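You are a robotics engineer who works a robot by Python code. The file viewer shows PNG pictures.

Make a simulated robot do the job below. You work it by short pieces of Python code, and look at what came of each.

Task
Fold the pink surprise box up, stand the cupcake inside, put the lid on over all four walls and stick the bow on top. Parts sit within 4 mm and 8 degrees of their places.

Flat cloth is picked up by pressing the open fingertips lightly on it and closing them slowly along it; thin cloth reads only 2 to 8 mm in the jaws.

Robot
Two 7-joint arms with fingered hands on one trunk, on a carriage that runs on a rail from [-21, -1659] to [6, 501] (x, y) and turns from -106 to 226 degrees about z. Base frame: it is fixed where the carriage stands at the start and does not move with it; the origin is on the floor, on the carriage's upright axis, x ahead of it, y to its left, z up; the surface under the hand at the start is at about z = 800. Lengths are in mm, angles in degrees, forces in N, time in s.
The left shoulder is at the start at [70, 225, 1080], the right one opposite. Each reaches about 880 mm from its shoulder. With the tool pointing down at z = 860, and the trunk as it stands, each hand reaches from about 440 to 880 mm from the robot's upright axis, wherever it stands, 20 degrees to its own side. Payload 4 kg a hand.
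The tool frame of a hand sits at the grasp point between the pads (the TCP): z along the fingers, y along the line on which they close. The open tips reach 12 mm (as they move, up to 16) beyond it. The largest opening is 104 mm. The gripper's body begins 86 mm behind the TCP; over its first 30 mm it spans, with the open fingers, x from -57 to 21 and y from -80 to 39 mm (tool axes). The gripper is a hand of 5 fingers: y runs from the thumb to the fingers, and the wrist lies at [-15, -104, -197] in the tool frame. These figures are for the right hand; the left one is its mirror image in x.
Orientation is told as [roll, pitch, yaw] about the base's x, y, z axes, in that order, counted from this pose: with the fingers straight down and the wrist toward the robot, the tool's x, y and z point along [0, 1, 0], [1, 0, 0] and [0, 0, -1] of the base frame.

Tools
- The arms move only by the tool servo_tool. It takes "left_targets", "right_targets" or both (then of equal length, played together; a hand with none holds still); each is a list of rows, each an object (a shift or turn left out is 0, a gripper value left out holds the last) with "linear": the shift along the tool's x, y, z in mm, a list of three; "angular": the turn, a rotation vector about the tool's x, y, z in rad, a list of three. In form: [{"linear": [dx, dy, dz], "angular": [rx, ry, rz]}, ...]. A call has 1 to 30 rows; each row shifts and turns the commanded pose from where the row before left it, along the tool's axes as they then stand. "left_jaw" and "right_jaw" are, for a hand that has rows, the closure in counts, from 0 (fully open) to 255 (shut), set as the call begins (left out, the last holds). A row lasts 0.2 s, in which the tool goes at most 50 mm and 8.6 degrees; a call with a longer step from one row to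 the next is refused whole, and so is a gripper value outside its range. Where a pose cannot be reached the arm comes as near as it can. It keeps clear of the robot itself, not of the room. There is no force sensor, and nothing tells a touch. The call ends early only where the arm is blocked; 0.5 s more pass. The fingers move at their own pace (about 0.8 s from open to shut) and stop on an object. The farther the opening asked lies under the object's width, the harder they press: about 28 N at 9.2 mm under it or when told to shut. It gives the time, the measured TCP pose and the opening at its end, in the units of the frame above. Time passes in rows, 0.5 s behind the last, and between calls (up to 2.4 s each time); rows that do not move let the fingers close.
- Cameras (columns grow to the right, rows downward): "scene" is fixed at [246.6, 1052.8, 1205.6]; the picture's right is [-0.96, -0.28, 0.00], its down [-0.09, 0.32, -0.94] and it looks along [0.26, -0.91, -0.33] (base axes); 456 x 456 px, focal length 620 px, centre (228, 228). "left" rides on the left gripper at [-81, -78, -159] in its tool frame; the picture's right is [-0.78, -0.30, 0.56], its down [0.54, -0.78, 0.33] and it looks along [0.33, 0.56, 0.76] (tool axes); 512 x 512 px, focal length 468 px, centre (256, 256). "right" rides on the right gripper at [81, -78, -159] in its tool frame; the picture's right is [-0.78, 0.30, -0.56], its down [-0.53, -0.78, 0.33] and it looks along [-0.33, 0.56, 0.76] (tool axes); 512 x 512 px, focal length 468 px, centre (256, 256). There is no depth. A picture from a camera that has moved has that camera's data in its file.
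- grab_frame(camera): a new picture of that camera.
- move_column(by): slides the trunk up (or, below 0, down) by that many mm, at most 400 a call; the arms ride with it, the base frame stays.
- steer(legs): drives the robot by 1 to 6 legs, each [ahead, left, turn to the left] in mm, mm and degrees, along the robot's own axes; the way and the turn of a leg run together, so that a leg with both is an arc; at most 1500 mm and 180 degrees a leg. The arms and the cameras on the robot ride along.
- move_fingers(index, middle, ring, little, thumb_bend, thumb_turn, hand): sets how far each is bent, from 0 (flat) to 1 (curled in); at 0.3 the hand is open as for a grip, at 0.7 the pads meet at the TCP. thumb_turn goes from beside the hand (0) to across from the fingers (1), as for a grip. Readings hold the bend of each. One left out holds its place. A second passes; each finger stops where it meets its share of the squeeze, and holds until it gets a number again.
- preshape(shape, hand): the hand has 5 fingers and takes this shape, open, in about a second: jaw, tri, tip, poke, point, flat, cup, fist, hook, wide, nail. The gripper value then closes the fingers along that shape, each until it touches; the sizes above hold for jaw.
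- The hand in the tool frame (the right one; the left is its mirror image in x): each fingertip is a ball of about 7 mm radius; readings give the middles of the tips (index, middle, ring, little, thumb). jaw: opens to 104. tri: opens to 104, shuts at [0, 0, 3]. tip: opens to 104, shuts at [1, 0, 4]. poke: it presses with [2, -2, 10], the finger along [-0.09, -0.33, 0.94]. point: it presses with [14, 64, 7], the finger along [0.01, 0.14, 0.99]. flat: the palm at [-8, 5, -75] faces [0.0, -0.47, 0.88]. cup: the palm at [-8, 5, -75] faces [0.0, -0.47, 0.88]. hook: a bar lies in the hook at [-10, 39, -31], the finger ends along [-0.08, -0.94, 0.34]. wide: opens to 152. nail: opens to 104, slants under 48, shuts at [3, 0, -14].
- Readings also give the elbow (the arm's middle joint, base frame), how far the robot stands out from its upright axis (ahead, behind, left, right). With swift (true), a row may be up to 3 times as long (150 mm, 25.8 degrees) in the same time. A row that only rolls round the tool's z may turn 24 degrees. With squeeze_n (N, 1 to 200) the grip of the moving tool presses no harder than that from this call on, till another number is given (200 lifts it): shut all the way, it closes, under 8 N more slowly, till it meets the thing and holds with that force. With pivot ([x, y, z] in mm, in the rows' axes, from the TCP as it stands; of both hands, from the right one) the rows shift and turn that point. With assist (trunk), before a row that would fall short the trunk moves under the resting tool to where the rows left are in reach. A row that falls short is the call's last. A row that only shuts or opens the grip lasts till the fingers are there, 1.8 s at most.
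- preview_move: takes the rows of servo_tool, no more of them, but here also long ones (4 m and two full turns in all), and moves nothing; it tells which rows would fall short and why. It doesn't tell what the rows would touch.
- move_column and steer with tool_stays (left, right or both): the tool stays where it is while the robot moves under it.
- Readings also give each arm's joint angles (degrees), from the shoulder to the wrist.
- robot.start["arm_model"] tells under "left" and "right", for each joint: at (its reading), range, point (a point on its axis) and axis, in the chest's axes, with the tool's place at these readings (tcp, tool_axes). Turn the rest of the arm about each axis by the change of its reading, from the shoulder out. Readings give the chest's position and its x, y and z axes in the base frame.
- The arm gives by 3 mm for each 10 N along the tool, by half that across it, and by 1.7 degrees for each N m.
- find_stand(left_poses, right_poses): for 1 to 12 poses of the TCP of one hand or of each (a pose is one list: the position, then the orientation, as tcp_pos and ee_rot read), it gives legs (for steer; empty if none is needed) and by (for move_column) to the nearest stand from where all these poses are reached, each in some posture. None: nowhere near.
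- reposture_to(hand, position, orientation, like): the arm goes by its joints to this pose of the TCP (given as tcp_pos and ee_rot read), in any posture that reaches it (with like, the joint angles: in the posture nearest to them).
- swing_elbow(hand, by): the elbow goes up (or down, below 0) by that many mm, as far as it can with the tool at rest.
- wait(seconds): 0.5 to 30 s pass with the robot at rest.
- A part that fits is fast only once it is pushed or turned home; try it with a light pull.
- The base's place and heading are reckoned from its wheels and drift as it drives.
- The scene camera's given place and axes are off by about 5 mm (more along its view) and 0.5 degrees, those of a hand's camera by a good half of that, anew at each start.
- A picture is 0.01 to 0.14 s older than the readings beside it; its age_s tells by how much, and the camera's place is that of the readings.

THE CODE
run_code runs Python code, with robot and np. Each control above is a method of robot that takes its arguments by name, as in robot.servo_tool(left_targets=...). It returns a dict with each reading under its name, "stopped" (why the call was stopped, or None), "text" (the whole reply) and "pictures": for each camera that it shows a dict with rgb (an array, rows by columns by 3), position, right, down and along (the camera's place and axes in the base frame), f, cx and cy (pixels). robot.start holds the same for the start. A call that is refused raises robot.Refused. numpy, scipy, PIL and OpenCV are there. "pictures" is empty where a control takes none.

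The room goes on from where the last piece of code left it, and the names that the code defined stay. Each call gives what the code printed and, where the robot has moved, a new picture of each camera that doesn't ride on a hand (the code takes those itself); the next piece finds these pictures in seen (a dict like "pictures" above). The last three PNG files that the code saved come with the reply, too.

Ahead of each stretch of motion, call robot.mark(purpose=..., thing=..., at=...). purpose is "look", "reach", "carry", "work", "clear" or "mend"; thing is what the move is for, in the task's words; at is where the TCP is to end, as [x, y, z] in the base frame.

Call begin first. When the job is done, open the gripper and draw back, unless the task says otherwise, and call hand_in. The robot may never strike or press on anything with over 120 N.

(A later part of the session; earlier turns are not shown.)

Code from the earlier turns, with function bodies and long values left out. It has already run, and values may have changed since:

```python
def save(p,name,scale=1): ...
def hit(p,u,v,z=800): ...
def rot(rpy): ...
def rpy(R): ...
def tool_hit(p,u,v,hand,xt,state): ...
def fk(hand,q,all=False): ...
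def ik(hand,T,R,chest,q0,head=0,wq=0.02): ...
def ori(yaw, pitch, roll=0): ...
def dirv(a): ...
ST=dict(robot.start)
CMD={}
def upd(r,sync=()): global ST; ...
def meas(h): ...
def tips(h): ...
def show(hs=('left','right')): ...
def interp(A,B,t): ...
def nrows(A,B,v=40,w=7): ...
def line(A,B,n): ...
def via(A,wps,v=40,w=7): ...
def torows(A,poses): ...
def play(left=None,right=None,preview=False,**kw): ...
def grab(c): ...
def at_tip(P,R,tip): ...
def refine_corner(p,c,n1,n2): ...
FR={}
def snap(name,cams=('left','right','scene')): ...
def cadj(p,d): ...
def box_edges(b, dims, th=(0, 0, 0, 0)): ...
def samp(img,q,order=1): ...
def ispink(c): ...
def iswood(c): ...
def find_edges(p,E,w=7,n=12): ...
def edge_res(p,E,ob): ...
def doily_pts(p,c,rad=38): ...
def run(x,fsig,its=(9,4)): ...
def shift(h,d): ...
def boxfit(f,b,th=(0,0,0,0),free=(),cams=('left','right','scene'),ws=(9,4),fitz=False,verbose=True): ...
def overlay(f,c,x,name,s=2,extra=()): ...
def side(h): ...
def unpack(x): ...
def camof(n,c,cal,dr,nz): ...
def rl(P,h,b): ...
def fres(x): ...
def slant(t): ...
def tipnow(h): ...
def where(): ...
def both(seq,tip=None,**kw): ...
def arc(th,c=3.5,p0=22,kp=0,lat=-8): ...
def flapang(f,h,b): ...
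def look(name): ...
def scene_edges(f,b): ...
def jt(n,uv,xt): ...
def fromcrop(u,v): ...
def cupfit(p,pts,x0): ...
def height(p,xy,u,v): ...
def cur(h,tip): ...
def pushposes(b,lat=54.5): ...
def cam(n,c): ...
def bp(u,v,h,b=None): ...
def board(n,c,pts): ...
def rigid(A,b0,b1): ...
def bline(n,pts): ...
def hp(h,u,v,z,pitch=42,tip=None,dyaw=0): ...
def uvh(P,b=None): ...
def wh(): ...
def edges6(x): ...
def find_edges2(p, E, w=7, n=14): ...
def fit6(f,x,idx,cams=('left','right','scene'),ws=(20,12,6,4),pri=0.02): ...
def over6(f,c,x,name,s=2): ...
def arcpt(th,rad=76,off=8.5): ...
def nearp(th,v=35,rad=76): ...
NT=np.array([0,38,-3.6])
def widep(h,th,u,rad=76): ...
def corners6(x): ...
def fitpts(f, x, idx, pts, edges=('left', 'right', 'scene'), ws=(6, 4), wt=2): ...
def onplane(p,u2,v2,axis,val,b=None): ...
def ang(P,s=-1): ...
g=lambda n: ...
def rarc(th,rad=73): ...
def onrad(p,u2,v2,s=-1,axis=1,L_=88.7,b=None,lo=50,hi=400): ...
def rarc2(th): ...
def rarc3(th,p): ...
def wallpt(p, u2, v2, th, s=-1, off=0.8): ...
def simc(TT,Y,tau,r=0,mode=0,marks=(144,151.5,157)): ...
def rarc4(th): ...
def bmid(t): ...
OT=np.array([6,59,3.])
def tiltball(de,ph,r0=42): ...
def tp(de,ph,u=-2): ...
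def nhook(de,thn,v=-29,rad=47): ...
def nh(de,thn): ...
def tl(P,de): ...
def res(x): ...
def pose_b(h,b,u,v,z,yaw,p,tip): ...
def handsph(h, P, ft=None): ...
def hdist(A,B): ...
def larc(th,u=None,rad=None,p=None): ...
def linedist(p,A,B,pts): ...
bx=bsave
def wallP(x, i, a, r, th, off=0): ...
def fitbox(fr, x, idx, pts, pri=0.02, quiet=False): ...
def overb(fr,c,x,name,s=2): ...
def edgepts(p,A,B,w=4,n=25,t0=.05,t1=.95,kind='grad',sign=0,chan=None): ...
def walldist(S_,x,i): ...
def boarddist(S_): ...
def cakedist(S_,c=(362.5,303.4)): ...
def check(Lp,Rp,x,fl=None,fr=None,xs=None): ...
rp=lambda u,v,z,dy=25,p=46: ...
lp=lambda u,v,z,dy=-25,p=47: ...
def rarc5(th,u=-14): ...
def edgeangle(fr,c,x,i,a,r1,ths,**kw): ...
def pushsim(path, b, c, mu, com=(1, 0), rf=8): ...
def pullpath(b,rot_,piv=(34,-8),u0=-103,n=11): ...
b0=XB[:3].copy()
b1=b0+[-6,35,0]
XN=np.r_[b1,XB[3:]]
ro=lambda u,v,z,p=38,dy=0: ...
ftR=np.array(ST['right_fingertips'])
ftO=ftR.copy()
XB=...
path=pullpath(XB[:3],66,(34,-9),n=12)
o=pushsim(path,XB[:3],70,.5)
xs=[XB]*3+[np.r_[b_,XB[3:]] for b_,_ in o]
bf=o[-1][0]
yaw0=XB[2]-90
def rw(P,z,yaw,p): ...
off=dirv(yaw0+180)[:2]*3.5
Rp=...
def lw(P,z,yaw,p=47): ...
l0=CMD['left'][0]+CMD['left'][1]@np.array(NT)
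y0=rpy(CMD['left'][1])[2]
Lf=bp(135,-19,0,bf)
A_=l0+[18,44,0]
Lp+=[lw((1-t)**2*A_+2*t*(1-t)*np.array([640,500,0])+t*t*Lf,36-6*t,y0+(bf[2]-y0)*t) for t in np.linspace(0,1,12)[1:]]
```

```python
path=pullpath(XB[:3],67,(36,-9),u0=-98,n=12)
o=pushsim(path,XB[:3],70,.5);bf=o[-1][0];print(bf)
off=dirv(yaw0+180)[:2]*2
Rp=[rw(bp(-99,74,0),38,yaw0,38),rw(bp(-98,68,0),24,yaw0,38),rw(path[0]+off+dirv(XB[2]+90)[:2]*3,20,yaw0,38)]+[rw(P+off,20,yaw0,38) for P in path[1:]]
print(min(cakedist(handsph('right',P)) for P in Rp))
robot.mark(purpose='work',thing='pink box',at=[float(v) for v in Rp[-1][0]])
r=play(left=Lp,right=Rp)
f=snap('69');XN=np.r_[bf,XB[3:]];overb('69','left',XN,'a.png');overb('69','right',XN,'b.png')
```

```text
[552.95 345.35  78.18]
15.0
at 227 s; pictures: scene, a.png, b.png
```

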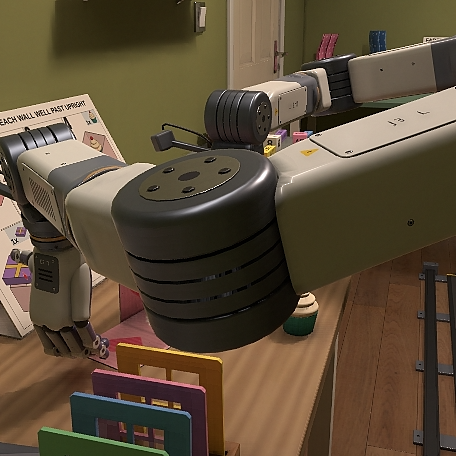

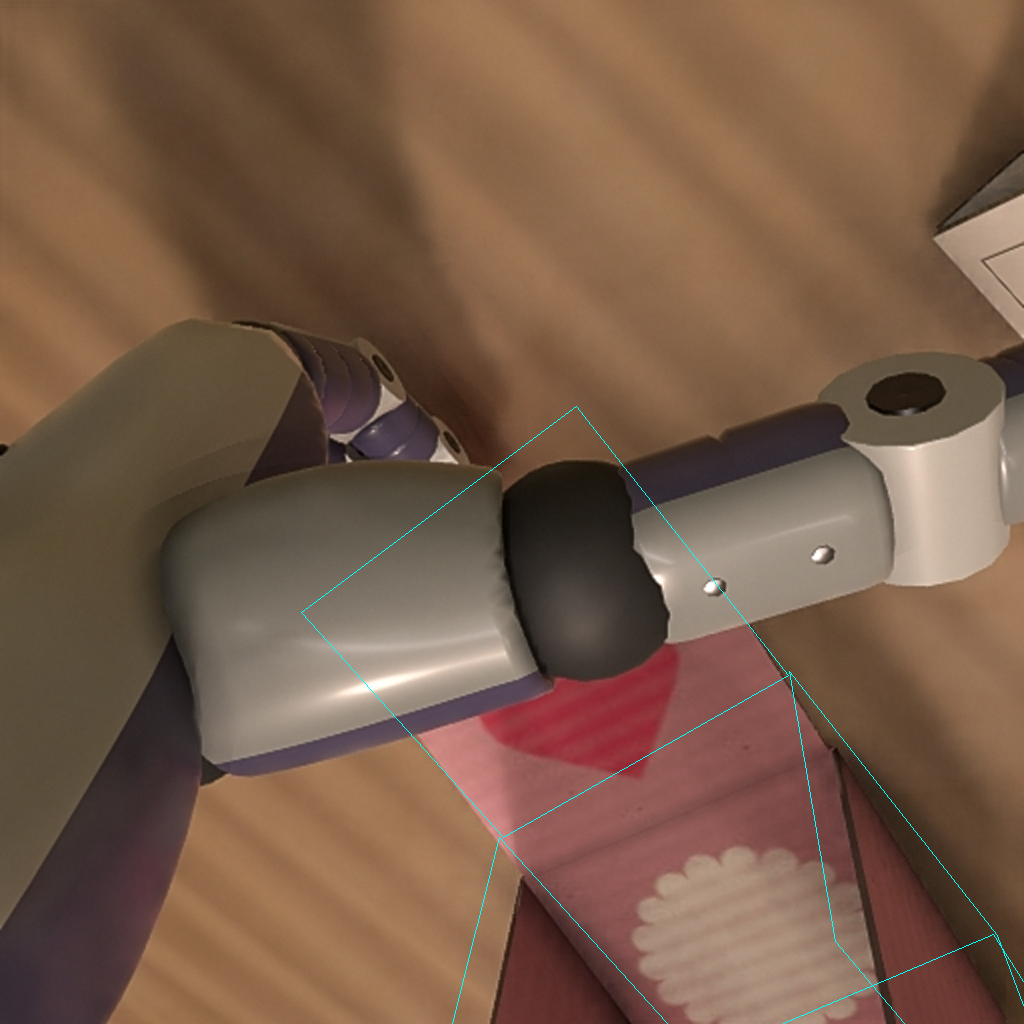

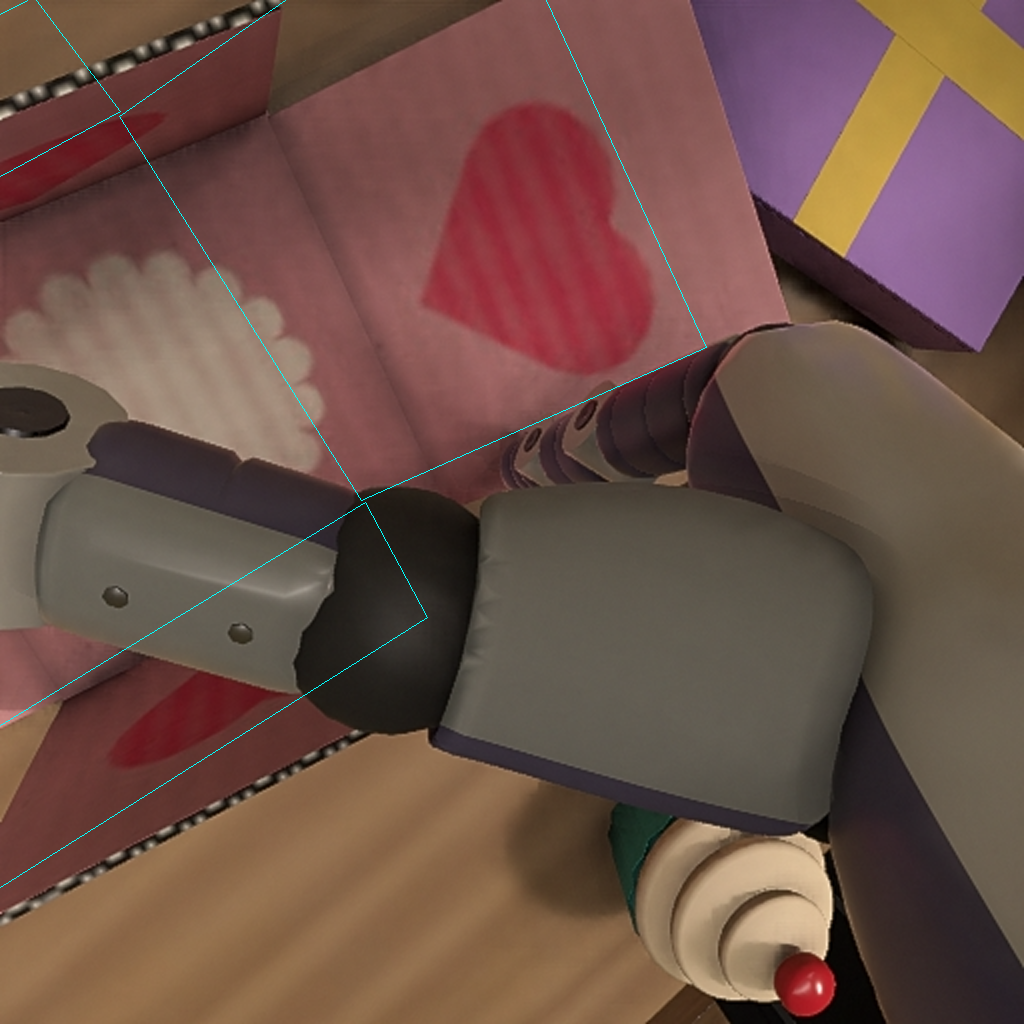

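```python
XB=fitbox('69',np.r_[545,317,72,XB[3:]],[0,1,2,5],[('left',1,-50,0,0,524,878),('left',3,50,0,0,835,749),('right',3,-48.6,.8,.75,268,115),('right',1,-50,.8,.75,62,706),('right',2,-48.5,'top',.75,800,350)][:4]+[('right',3,-50,'top',0,284,-4)])
overb('69','left',XB,'a.png');overb('69','right',XB,'b.png')
R=cam('69','right');print(hit(R,402.5,492,867.5),hit(R,488.5,175,824))
print(hit(cam('68','right'),512,116,867.5))
for n in('67','69'):
    im=np.asarray(FR[n]['scene']['rgb']).astype(float)[312:340,275:325];m=(im[:,:,1]>im[:,:,0]);ys,xs_=np.nonzero(m);print(n,xs_.max()+275,ys.max()+312)
bx[:3]=XB[:3];wh()
```

```text
[540.69 325.57  72.55   0.    90.48  29.09  91.7   89.  ] [ 2.4  1.8  1.3  1.6 -3.4  0.7  0.9 -4.7 -0.5  3.3]
[362.26 307.09 867.5 ] [422.19 169.08 824.  ]
[375.32 323.25 867.5 ]
67 316 335
69 316 335
left index [158.83  -9.97  29.14] thumb [ 156.4  -112.58  122.12] err [-1.2  2.1 -1.5] tool [-0.9 37.4 -4.1]
right index [-67.73  44.34  20.17] thumb [ 12.26 -21.51 129.12] err [ 0.7  0.5 -0.8] tool [ 5.7 56.7  3.5]
at 227 s; pictures: a.png, b.png
```

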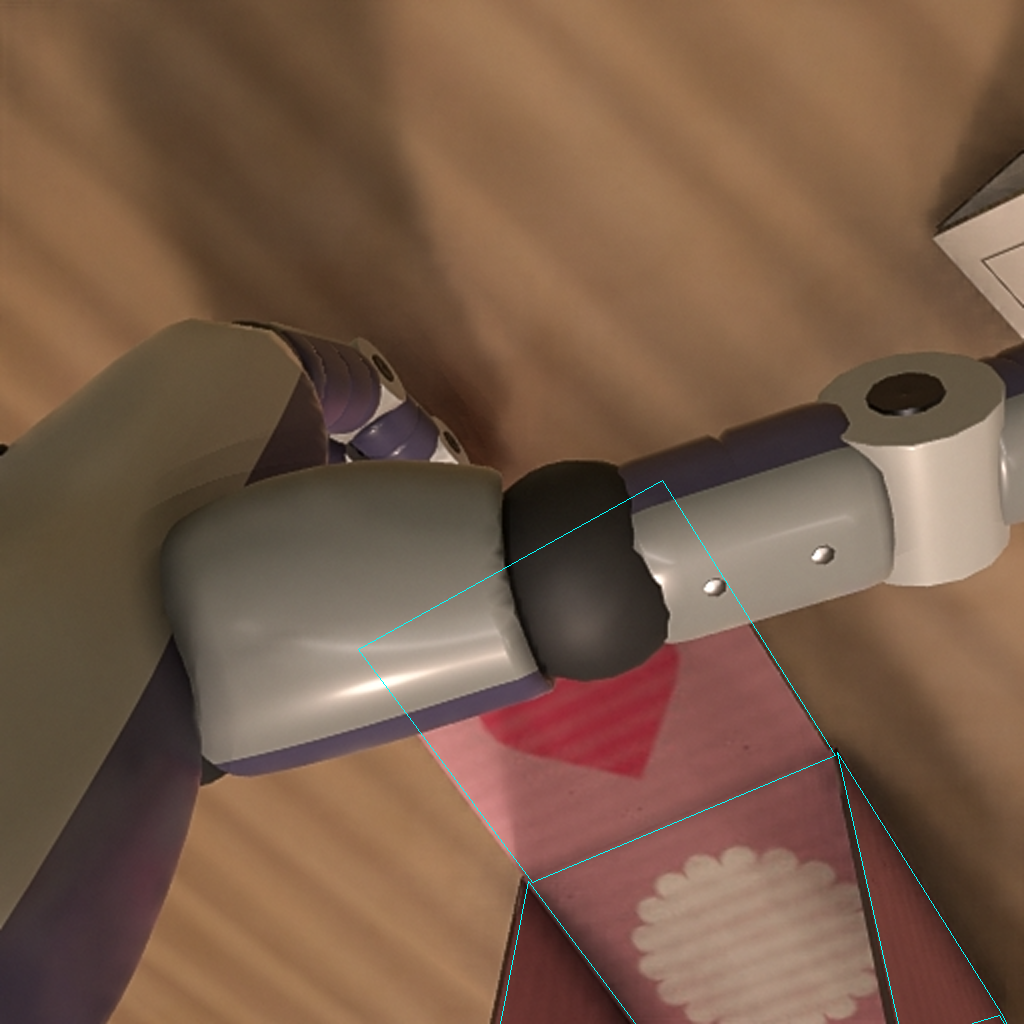

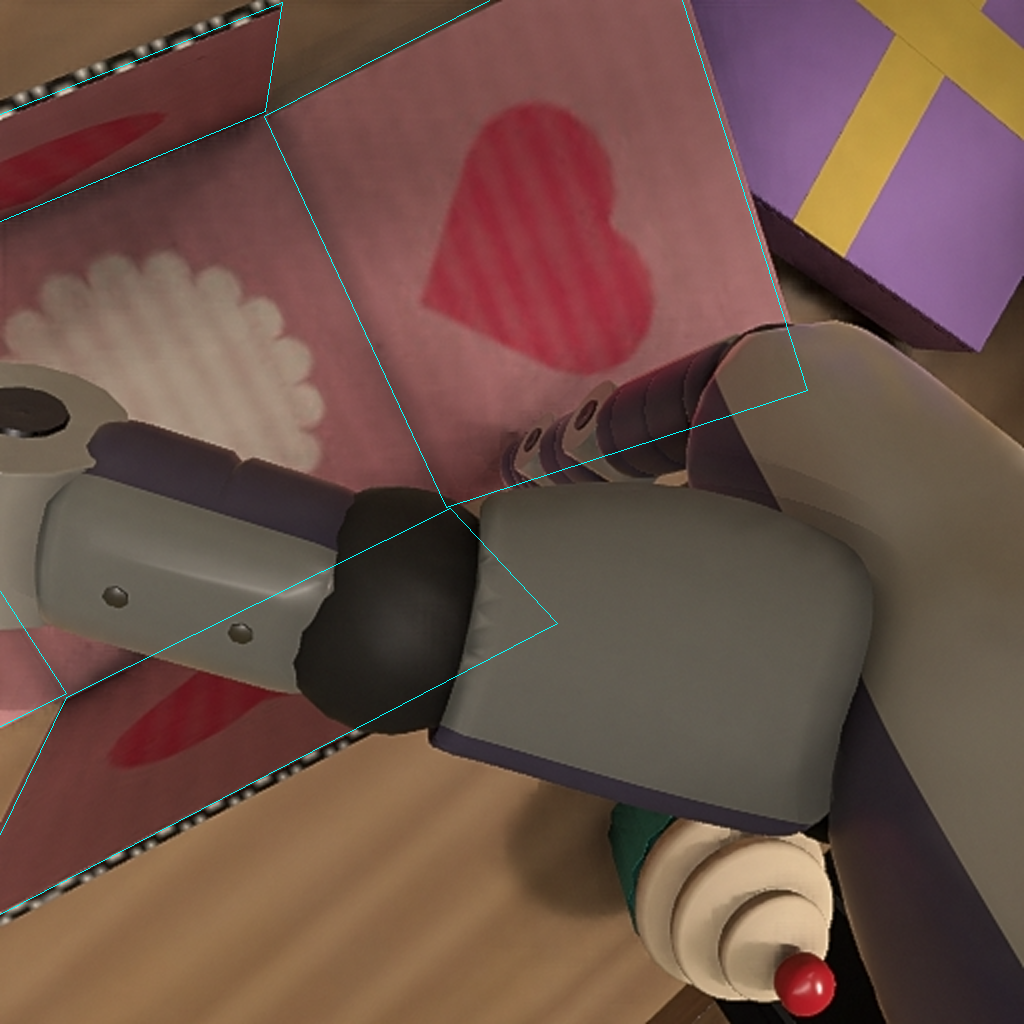

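```python
XB[4]=91.2
XB=fitbox('69',XB,[0,1,2],[('left',1,-50,0,0,524,878),('left',3,50,0,0,835,749),('right',3,-48.6,.8,.75,268,115),('right',1,-50,.8,.75,62,706)]);bx[:3]=XB[:3]
def lq(u,v,z,p=47,roll=0,tip=NT): return at_tip(bp(u,v,z),ori(bx[2],p,roll),tip)
def rq(u,v,z,p=60,dy=0,tip=None): return at_tip(bp(u,v,z),ori(bx[2]-180+dy,p),OT if tip is None else tip)
def narc(th,v=-20):
    rad=np.interp(th,[29,38,50,100,156],[87,80,75,72,62]);p=np.interp(th,[29,60,110,156],[62,58,55,55]);r_,z=arcpt(th,rad,8.4);return rq(-(r_-.65),v,z-.75,p)
Lp=via(CMD['left'],[lq(100,-22,24),lq(30,-23,18),(*lq(19,-23,12),10),(*lq(19,-23,4),5)],v=32)
Rp=via(CMD['right'],[(*rq(-72,48,38,40,28),20),rq(-105,40,64,48,18),rq(-142,5,64,58,5),(*rq(-149,-20,44,62),22),(*rq(-143,-20,36,62),10)],v=30)
check(Lp,Rp,XB);play(left=Lp,right=Rp,preview=True)
ths=[29,38,50,62,74,84,90,96,108,122,135,146,153,157]
check([Lp[-1]],[narc(t) for t in ths],XB,xs=[np.r_[XB[:5],min(t,155),XB[6:]] for t in ths])
```

```text
[540.03 326.24  72.19   0.    91.2   29.09  91.7   89.  ] [ 1.   1.2  0.3  1.8 -2.5  3.5 -0.  -3.1]
0 hh 112.0 L [19.0, 69.2, 159.1, 69.6] 62.5 211.2 R [114.7, 12.0, 7.6, 46.2] 176.5 69.9
1 hh 83.8 L [16.0, 49.7, 129.6, 43.8] 63.3 192.7 R [117.6, 12.3, 15.3, 55.2] 182.7 71.6
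2 hh 91.5 L [14.0, 35.8, 106.4, 28.8] 66.5 176.6 R [137.7, 29.1, 18.5, 66.4] 185.2 85.0
3 hh 102.2 L [12.0, 22.3, 83.3, 17.3] 69.7 162.0 R [157.7, 45.7, 22.2, 80.1] 188.3 95.6
4 hh 109.8 L [12.8, 19.6, 60.4, 13.9] 73.0 147.4 R [169.4, 60.5, 16.0, 88.2] 180.4 109.7
5 hh 130.0 L [10.6, 18.9, 54.2, 9.8] 72.5 144.2 R [181.0, 76.0, 13.4, 93.6] 172.9 124.4
6 hh 139.4 L [8.3, 18.3, 48.1, 5.7] 72.1 141.2 R [192.5, 91.8, 17.4, 96.7] 165.9 138.7
7 hh 140.1 L [4.5, 17.8, 47.1, 4.7] 70.1 141.6 R [192.9, 101.0, 12.5, 94.3] 152.4 144.6
8 hh 142.1 L [0.9, 17.6, 46.4, 1.7] 68.1 142.1 R [193.9, 110.9, 12.4, 93.5] 138.9 150.4
9 hh 134.5 L [0.9, 17.6, 46.4, 1.7] 68.1 142.1 R [186.3, 106.1, 7.6, 87.8] 133.8 144.2
every row is in reach
left fingertips at the last pose, as now bent (base frame): [[567.0, 337.0, 804.0], [551.0, 327.0, 809.0], [536.0, 336.0, 810.0], [527.0, 357.0, 809.0], [661.0, 295.0, 897.0]]
right fingertips at the last pose, as now bent (base frame): [[516.0, 185.0, 837.0], [497.0, 174.0, 915.0], [479.0, 173.0, 921.0], [468.0, 173.0, 925.0], [605.0, 145.0, 952.0]]
0 hh 121.2 L [0.9, 17.6, 46.4, 1.7] 68.1 142.1 R [173.0, 95.6, -2.0, 75.0] 131.0 136.7
1 hh 111.6 L [0.9, 17.6, 46.4, 1.7] 68.1 142.1 R [163.2, 84.6, -2.0, 63.8] 132.2 133.7
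2 hh 102.0 L [0.9, 17.6, 46.4, 1.7] 68.1 142.1 R [152.9, 72.9, -2.0, 51.4] 133.7 132.3
3 hh 95.3 L [0.9, 17.6, 46.4, 1.7] 68.1 142.1 R [145.0, 64.1, -1.9, 40.6] 135.6 133.0
4 hh 87.5 L [0.9, 17.6, 46.4, 1.7] 68.1 142.1 R [135.6, 54.5, -1.7, 29.9] 136.0 133.4
5 hh 78.2 L [0.9, 17.6, 46.3, 1.7] 68.1 142.1 R [126.7, 46.9, -1.5, 22.6] 135.0 133.4
6 hh 70.1 L [0.9, 17.6, 45.8, 1.7] 68.1 142.1 R [120.9, 42.8, -1.3, 20.0] 133.9 132.9
7 hh 62.1 L [0.9, 17.6, 44.7, 1.7] 68.1 142.1 R [114.8, 39.2, -1.2, 19.4] 132.3 132.7
8 hh 46.3 L [0.9, 17.6, 40.8, 1.7] 68.1 142.1 R [101.5, 33.5, -0.8, 17.3] 127.7 132.0
9 hh 31.1 L [0.9, 17.6, 30.1, 1.7] 68.1 142.1 R [85.2, 26.5, -0.3, 15.2] 120.9 129.6
10 hh 20.8 L [0.9, 17.6, 24.5, 1.7] 68.1 142.1 R [70.1, 19.0, 0.3, 13.9] 113.8 127.0
11 hh 16.5 L [0.9, 17.6, 15.6, 1.7] 68.1 142.1 R [57.8, 13.3, 0.7, 12.7] 107.4 123.8
12 hh 15.7 L [0.9, 17.6, 9.5, 1.7] 68.1 142.1 R [50.6, 11.2, 1.0, 12.0] 103.3 121.1
13 hh 11.5 L [0.9, 17.6, 7.7, 1.7] 68.1 142.1 R [46.6, 10.3, -1.1, 11.4] 101.0 119.6
at 227 s; pictures: scene
```

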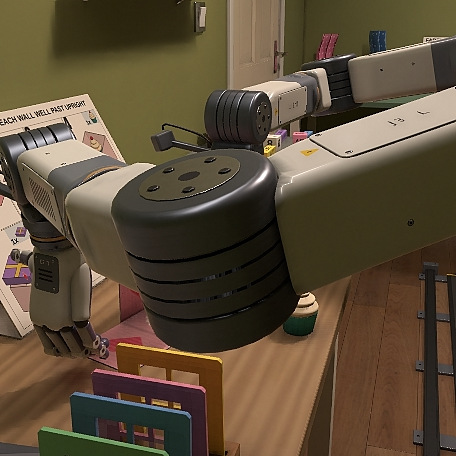

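```python
for ro_ in(3,-3): print(ro_,walldist(handsph('left',lq(19,-23,4,roll=ro_)),XB,3),walldist(handsph('left',lq(19,-23,4,roll=ro_)),XB,1))
ro_=max((3,-3),key=lambda a:walldist(handsph('left',lq(19,-23,4,roll=a)),XB,3)[0])
Lp=via(CMD['left'],[lq(100,-21,24,roll=ro_),lq(30,-22,18,roll=ro_),(*lq(19,-22,12,roll=ro_),10),(*lq(19,-22,4.5,roll=ro_),5)],v=32)
robot.mark(purpose='reach',thing='near narrow wall of the box',at=[float(v) for v in Rp[-1][0]])
r=play(left=Lp,right=Rp);wh();print([np.round(uvh(t),1) for t in tips('left')])
f=snap('70');overb('70','left',XB,'a.png');overb('70','right',XB,'b.png')
```

```text
3 (0.5, 11) (20.8, 73)
-3 (2.6, 1) (12.8, 23)
left index [ 17.56 -22.03  10.7 ] thumb [  10.36 -120.23  105.97] err [-0.9  1.   4.5] tool [-1.1 36.4 -4.1]
right index [-142.48  -19.03   38.38] thumb [-153.53 -115.8   152.92] err [-1.1  1.   0.6] tool [ 5.7 56.7  3.5]
[array([ 17.6, -22. ,  10.7]), array([  3.3, -10.1,  13.2]), array([ 6.1,  6.9, 14.1]), array([23.6, 22.3, 12.9]), array([  10.4, -120.2,  106. ])]
at 230 s; pictures: scene, a.png, b.png
```

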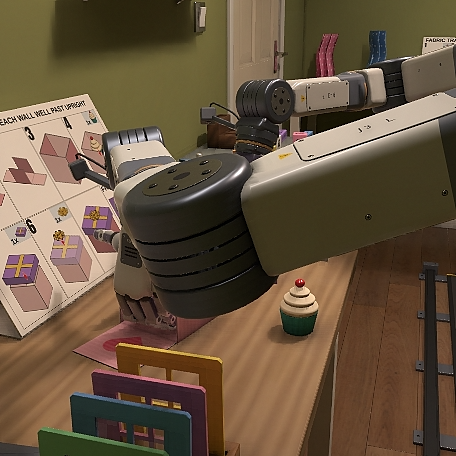

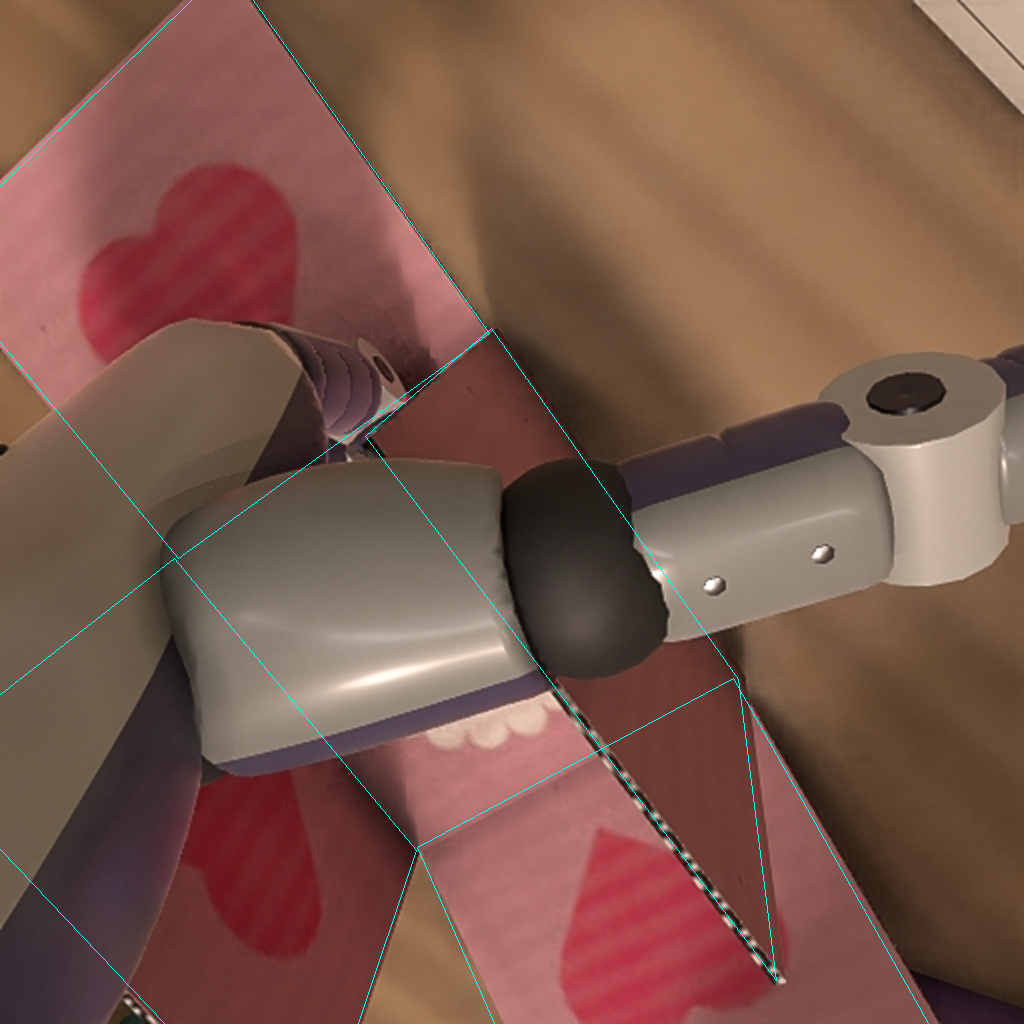

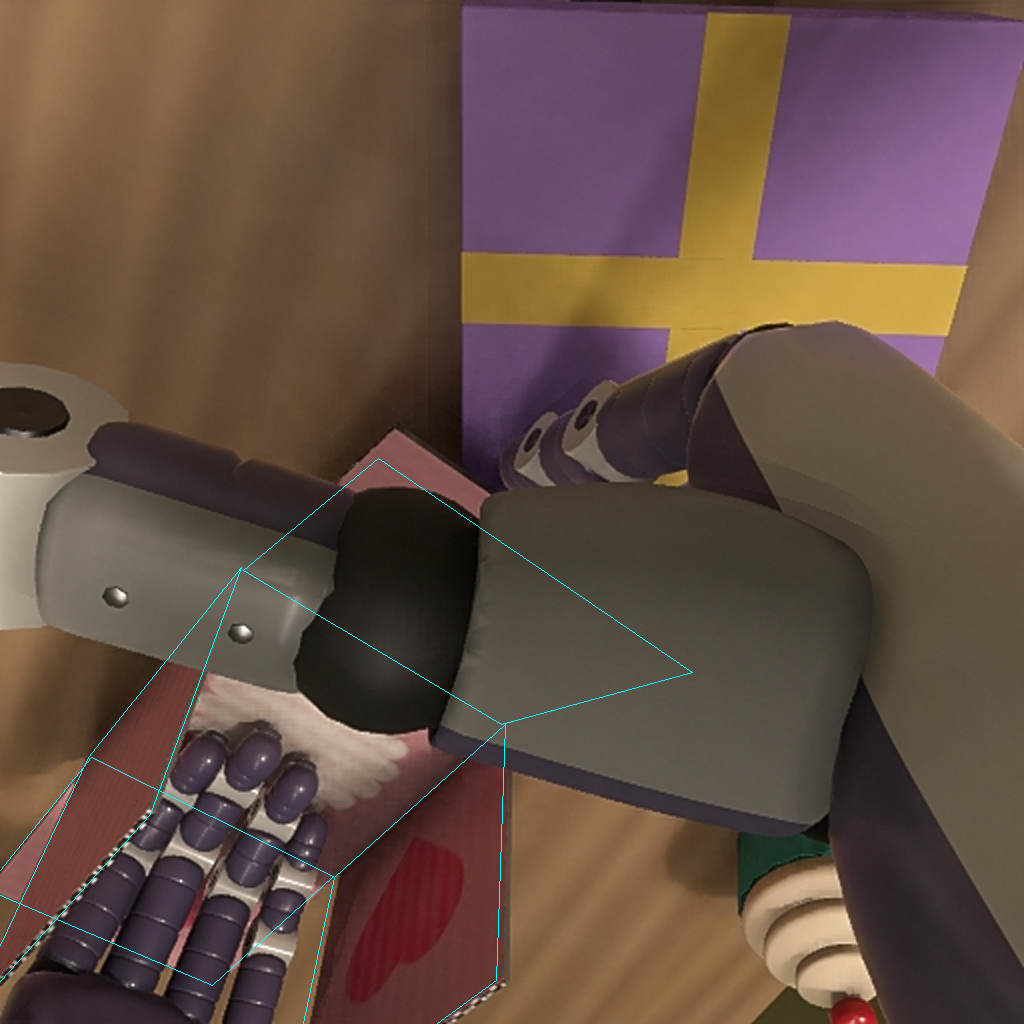

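```python
XB=fitbox('70',XB,[0,1,2,4,5,6],[('right',2,48.5,'top',.75,395,430),('right',1,50,.8,.75,507,724),('right',1,-50,.8,.75,334,878),('right',1,-50,'top',0,503,984),('left',3,50,0,0,490,332),('left',3,50,'top',0,367,436),('left',3,-50,'top',0,782,982),('left',1,50,.8,.75,416,848)]);bx[:3]=XB[:3]
overb('70','right',XB,'a.png');overb('70','left',XB,'b.png')
R=cam('70','right')
for z in(822,824,826):
    C=[hit(R,*p,z) for p in((231.5,3),(231,150),(511,11),(469,186))];print(z,np.round(C,1),np.linalg.norm(C[0]-C[2]))
print([np.round(uvh([*c,824]),1) for c in((524.5,205.6),(422,168),(563,100))],np.round(uvh(wallP(XB,2,0,89,XB[5])),1));wh()
```

```text
[540.77 326.13  71.78   0.     4.28  22.79  91.91  89.  ] [-0.5 -0.2 -1.   1.7 -0.5  1.   6.8  0.4  2.9 -2.6  1.8 -0.6 -2.2 -0.1
 -1.2  1.9]
822 [[560.3 102.6 822. ]
 [540.8 157.2 822. ]
 [459.   65.9 822. ]
 [431.6 133.1 822. ]] 107.68421640098835
824 [[560.2 102.4 824. ]
 [540.9 156.6 824. ]
 [460.   66.1 824. ]
 [432.8 132.6 824. ]] 106.62964913295536
826 [[560.2 102.3 826. ]
 [541.1 155.9 826. ]
 [460.9  66.3 826. ]
 [434.  132.2 826. ]] 105.57508186492237
[array([-119.6,  -22.2,   24. ]), array([-187.3,   63.4,   24. ]), array([-207.8,  -91.8,   24. ])] [-131.4    0.    35.2]
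left index [ 17.59 -21.18  10.7 ] thumb [  11.09 -119.42  105.97] err [-0.9  1.   4.5] tool [-1.1 36.4 -4.1]
right index [-142.47  -19.31   38.38] thumb [-152.83 -116.16  152.92] err [-1.1  1.   0.6] tool [ 5.7 56.7  3.5]
at 230 s; pictures: a.png, b.png
```

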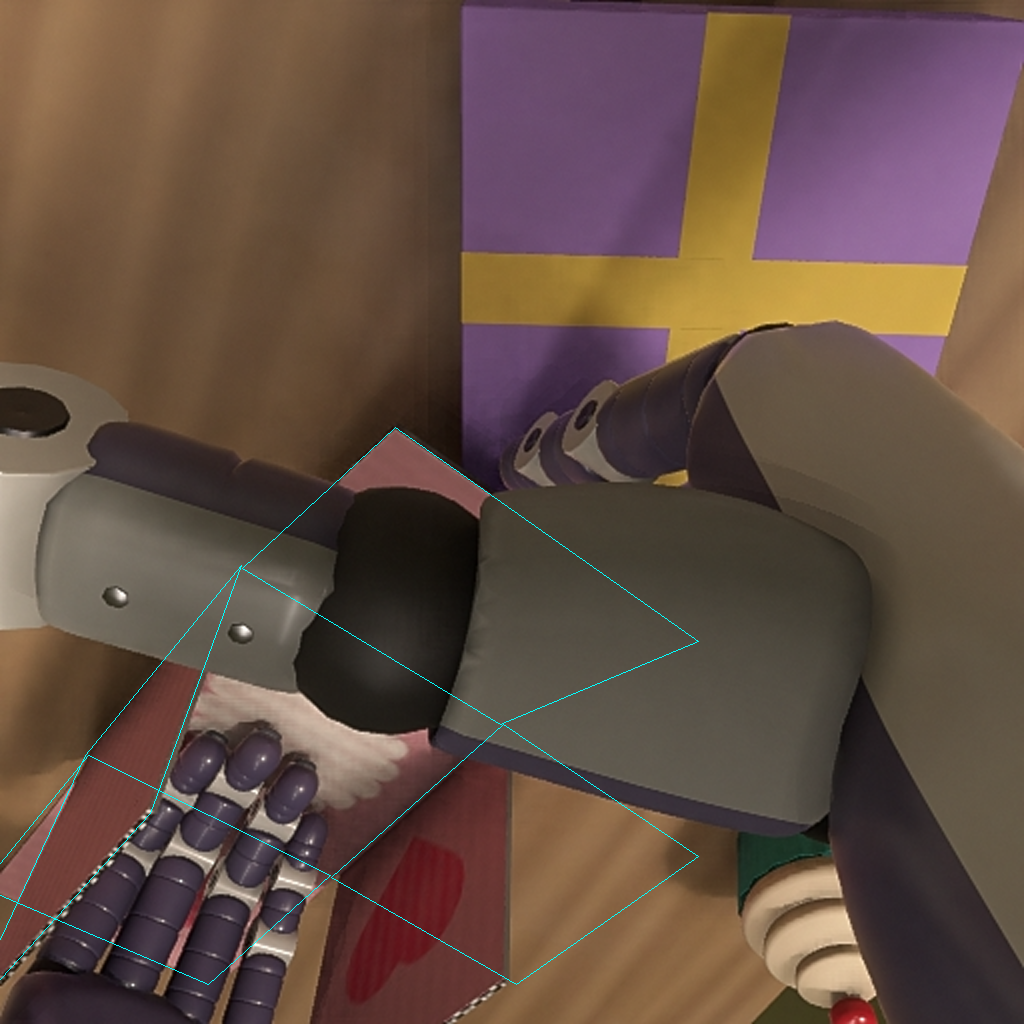

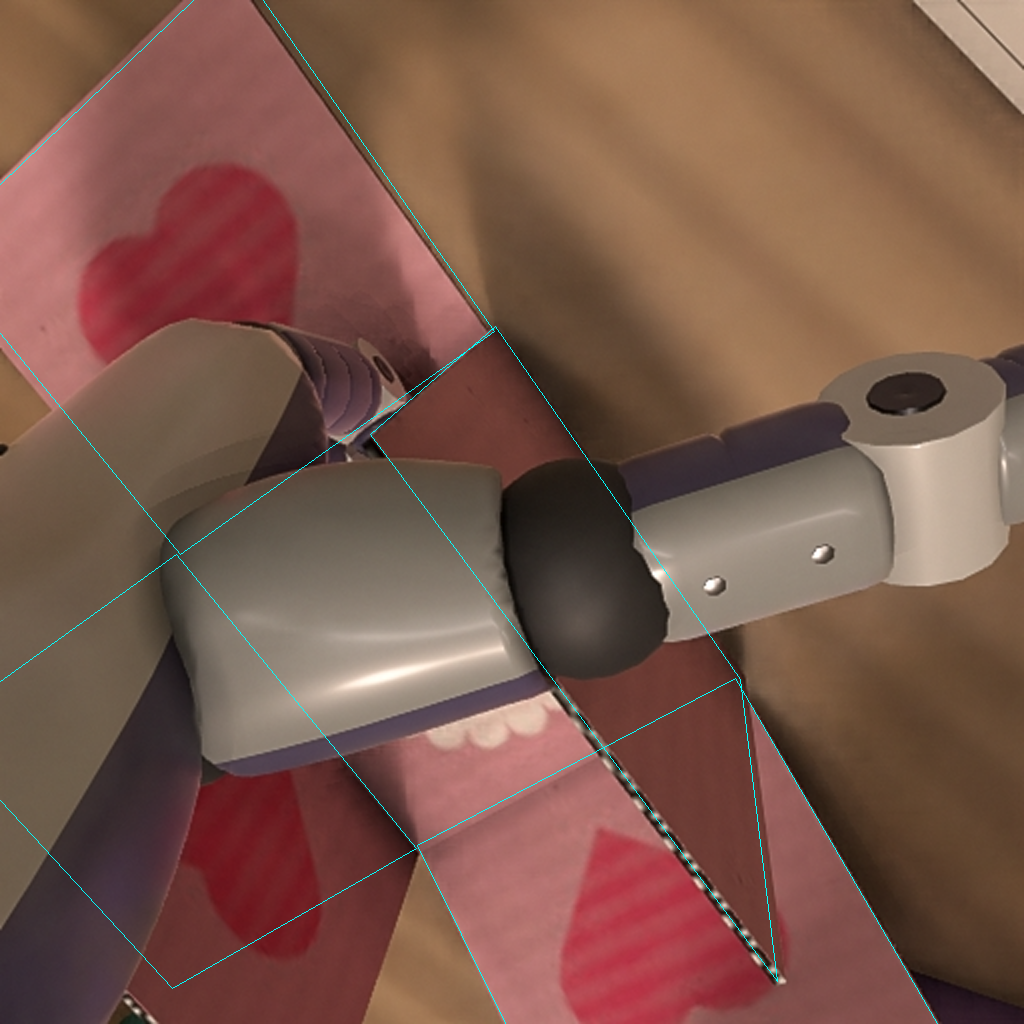

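```python
XB[4]=91.2
XB=fitbox('70',XB,[0,1,2,4,5,6],[('right',2,48.5,'top',.75,395,430),('right',1,48.6,.8,.75,507,724),('right',1,-50,.8,.75,334,878),('right',1,50,'top',0,503,984),('left',3,50,0,0,490,332),('left',3,50,'top',0,367,436),('left',3,-50,'top',0,782,982),('left',1,48.6,.8,.75,416,848)]);bx[:3]=XB[:3]
OT=np.array([5.7,57,3.4])
def narc(th,v=None):
    v=np.interp(th,[25,80],[-34,-20]) if v is None else v
    rad=np.interp(th,[24,38,50,100,156],[88,82,76,72,62]);p=np.interp(th,[29,60,110,156],[62,58,55,55]);r_,z=arcpt(th,rad,8.2);return rq(-(r_-.65),v,z-.75,p)
Rp=[rq(-143,-30,35,62),rq(-140,-36,31.5,62),rq(-135,-36,31,62)]+[narc(t) for t in(27,35,45,56,67,77,84,88,91,94,98,103)]
robot.mark(purpose='work',thing='near narrow wall of the box',at=[float(v) for v in narc(157)[0]])
r=play(right=Rp);wh()
f=snap('71');X=XB.copy();X[5]=103;overb('71','left',X,'a.png');overb('71','right',X,'b.png')
```

```text
[539.39 325.99  72.34   0.    90.32  22.86  91.06  89.  ] [-0.5 -0.2 -2.2  1.5  0.6  0.5  0.4 -0.8 -0.2 -0.1  0.8  0.7 -0.4 -0.5
 -0.6  0.8]
left index [ 18.56 -21.85   9.75] thumb [  10.89 -119.9   105.13] err [-0.3  1.8  3.5] tool [-1.1 36.4 -4.1]
right index [-37.24 -21.6   75.41] thumb [ -39.93 -118.36  187.76] err [-0.8 -1.4  0.3] tool [ 5.8 51.9  5.8]
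at 234 s; pictures: scene, a.png, b.png
```

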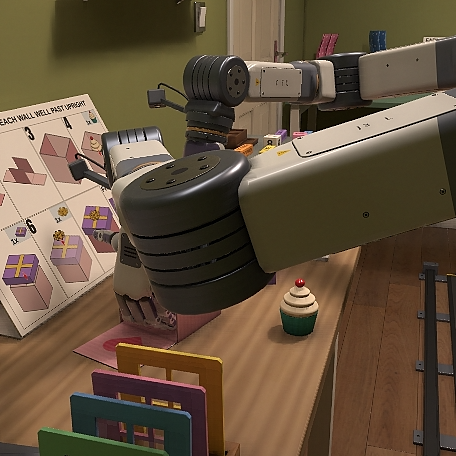

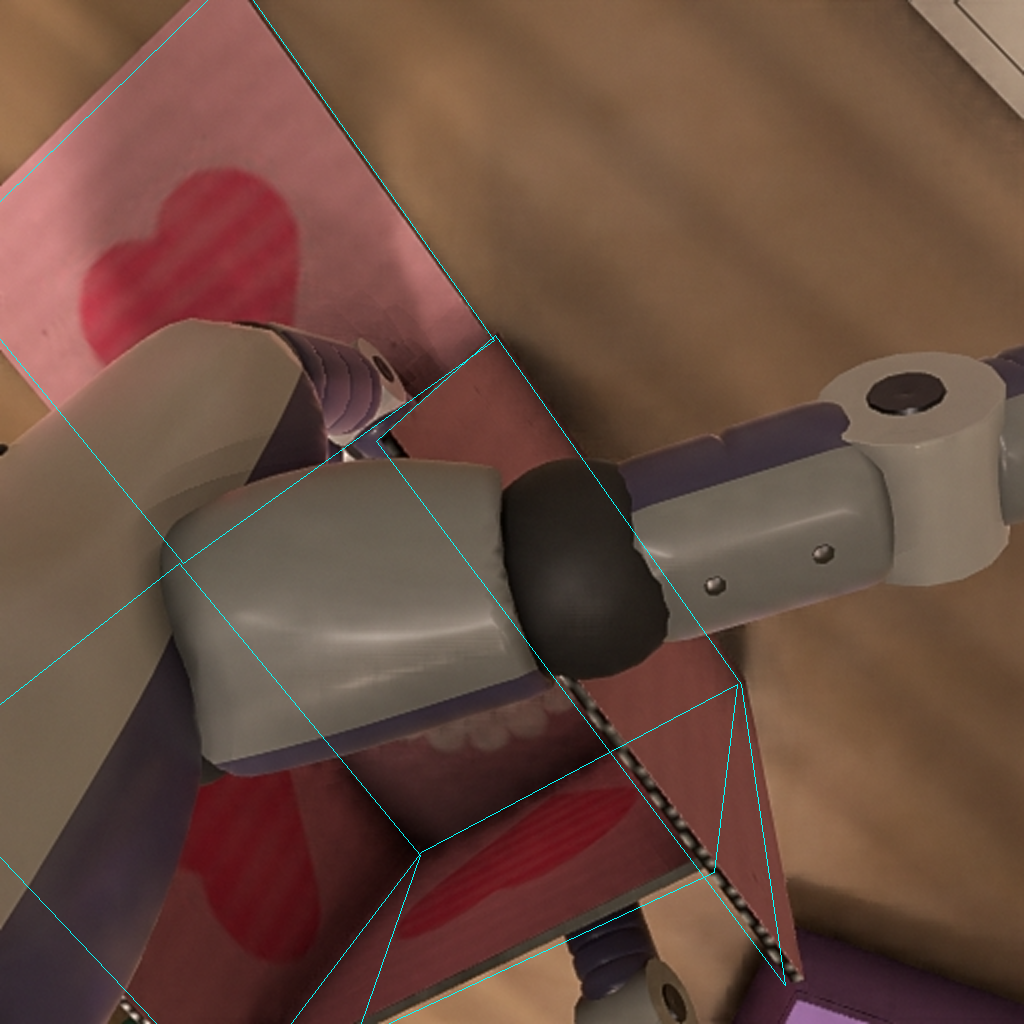

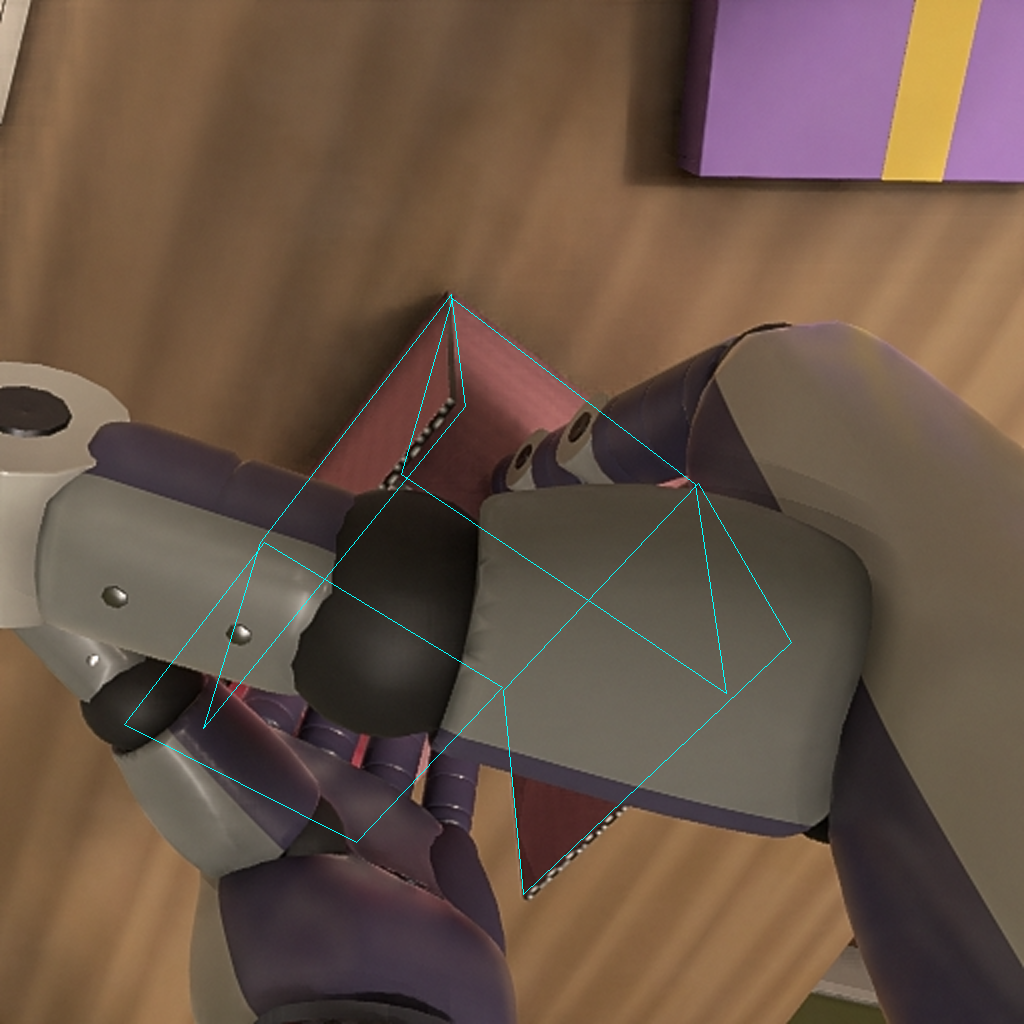

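```python
print(wh())
print(XB, bx)
import inspect
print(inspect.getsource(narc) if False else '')
pl=[narc(t) for t in (114,126,137,146,153,157)]
for p in pl: print(np.round(p[0],1))
robot.mark(purpose="work",thing="pink surprise box, right narrow wall",at=[float(v) for v in pl[-1][0]])
r=play(right=pl)
print(wh())
snap('72')
print(np.round(tips('right'),1))
print([np.round(uvh(t),1) for t in tips('right')][:1], [np.round(uvh(t),1) for t in tips('left')][:2])
for c in ('left','right'):
    save(FR['72'][c]['rgb'],c+'.png') if False else None
```

```text
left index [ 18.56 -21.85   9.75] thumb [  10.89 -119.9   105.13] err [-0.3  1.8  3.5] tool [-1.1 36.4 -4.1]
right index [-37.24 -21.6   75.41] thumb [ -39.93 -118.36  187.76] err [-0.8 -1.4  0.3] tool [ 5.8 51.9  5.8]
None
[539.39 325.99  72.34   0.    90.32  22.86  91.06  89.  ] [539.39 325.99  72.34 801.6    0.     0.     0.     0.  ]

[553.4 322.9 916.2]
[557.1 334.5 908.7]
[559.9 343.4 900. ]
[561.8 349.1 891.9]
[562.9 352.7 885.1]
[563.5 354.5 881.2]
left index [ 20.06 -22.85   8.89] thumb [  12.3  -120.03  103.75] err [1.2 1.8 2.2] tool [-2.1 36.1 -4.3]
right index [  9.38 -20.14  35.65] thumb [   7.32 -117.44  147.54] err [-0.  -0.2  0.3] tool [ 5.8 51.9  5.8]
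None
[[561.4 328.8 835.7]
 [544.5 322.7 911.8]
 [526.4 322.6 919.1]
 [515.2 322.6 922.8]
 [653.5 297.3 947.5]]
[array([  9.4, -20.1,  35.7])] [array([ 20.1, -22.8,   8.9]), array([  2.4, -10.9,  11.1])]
at 236 s; pictures: scene
```

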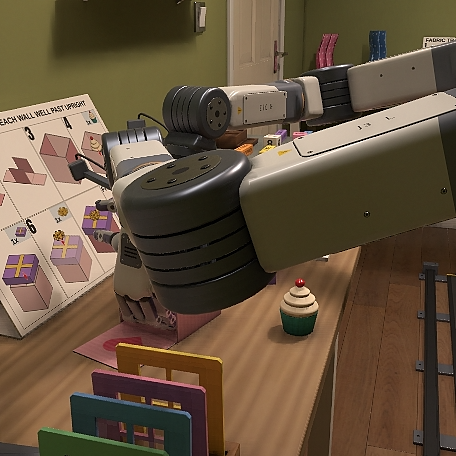

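```python
from PIL import Image
for c in ('left','right'):
    p=cam('72',c)
    Image.fromarray(p['rgb']).resize((1024,1024),Image.LANCZOS).save(c+'.png')
print(arcpt(155,70,0) if True else '')
```

```text
(np.float64(-13.441545092565498), np.float64(31.083278321848965))
at 236 s; pictures: left.png, right.png
```

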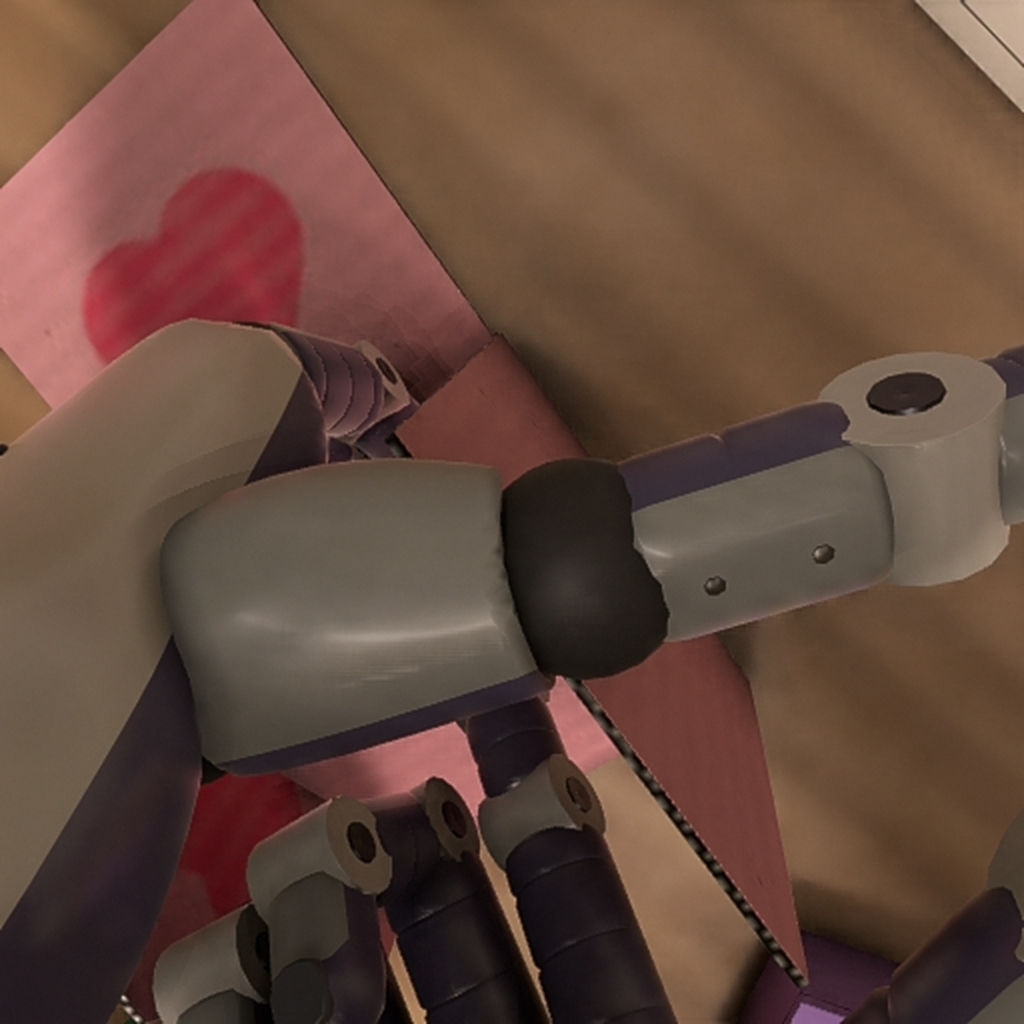

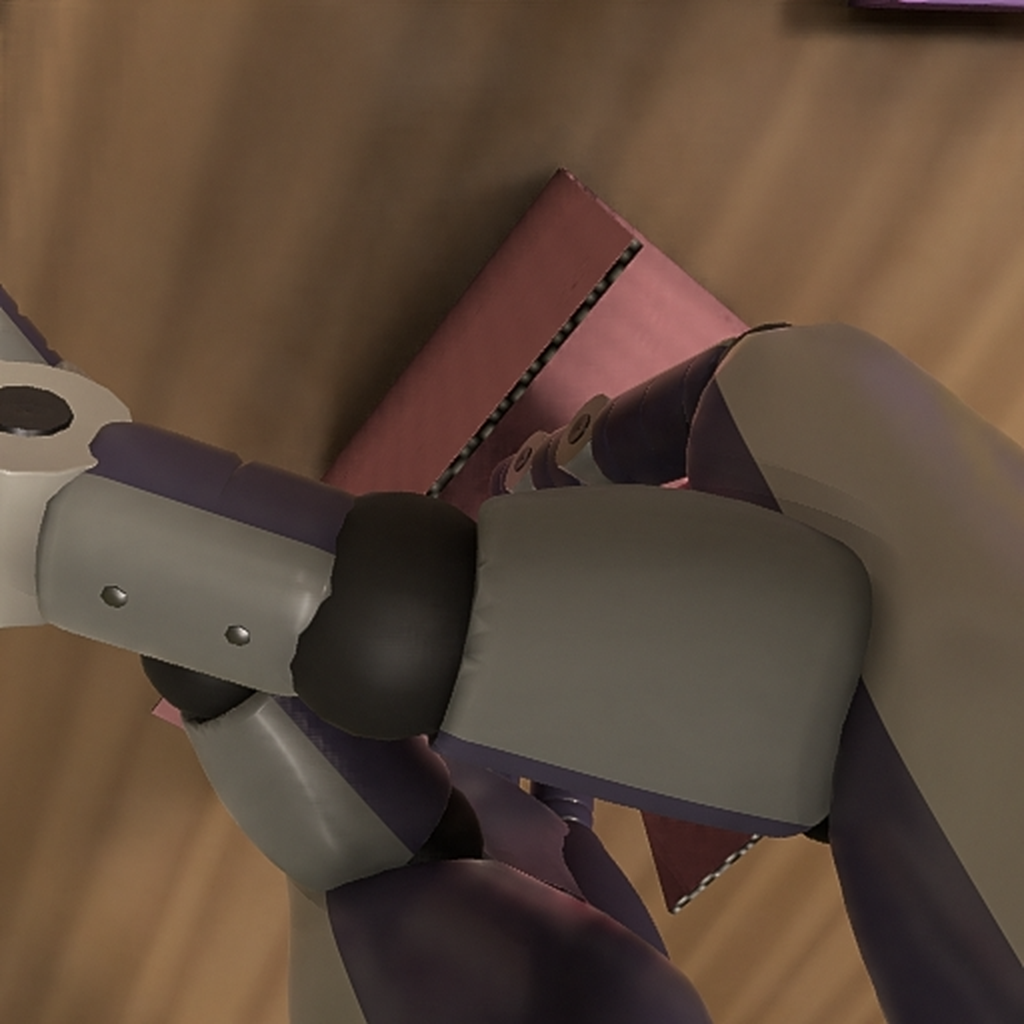

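```python
x=XB.copy();x[5]=155
overb('72','left',x,'left.png');overb('72','right',x,'right.png')
```

```text
at 236 s; pictures: left.png, right.png
```

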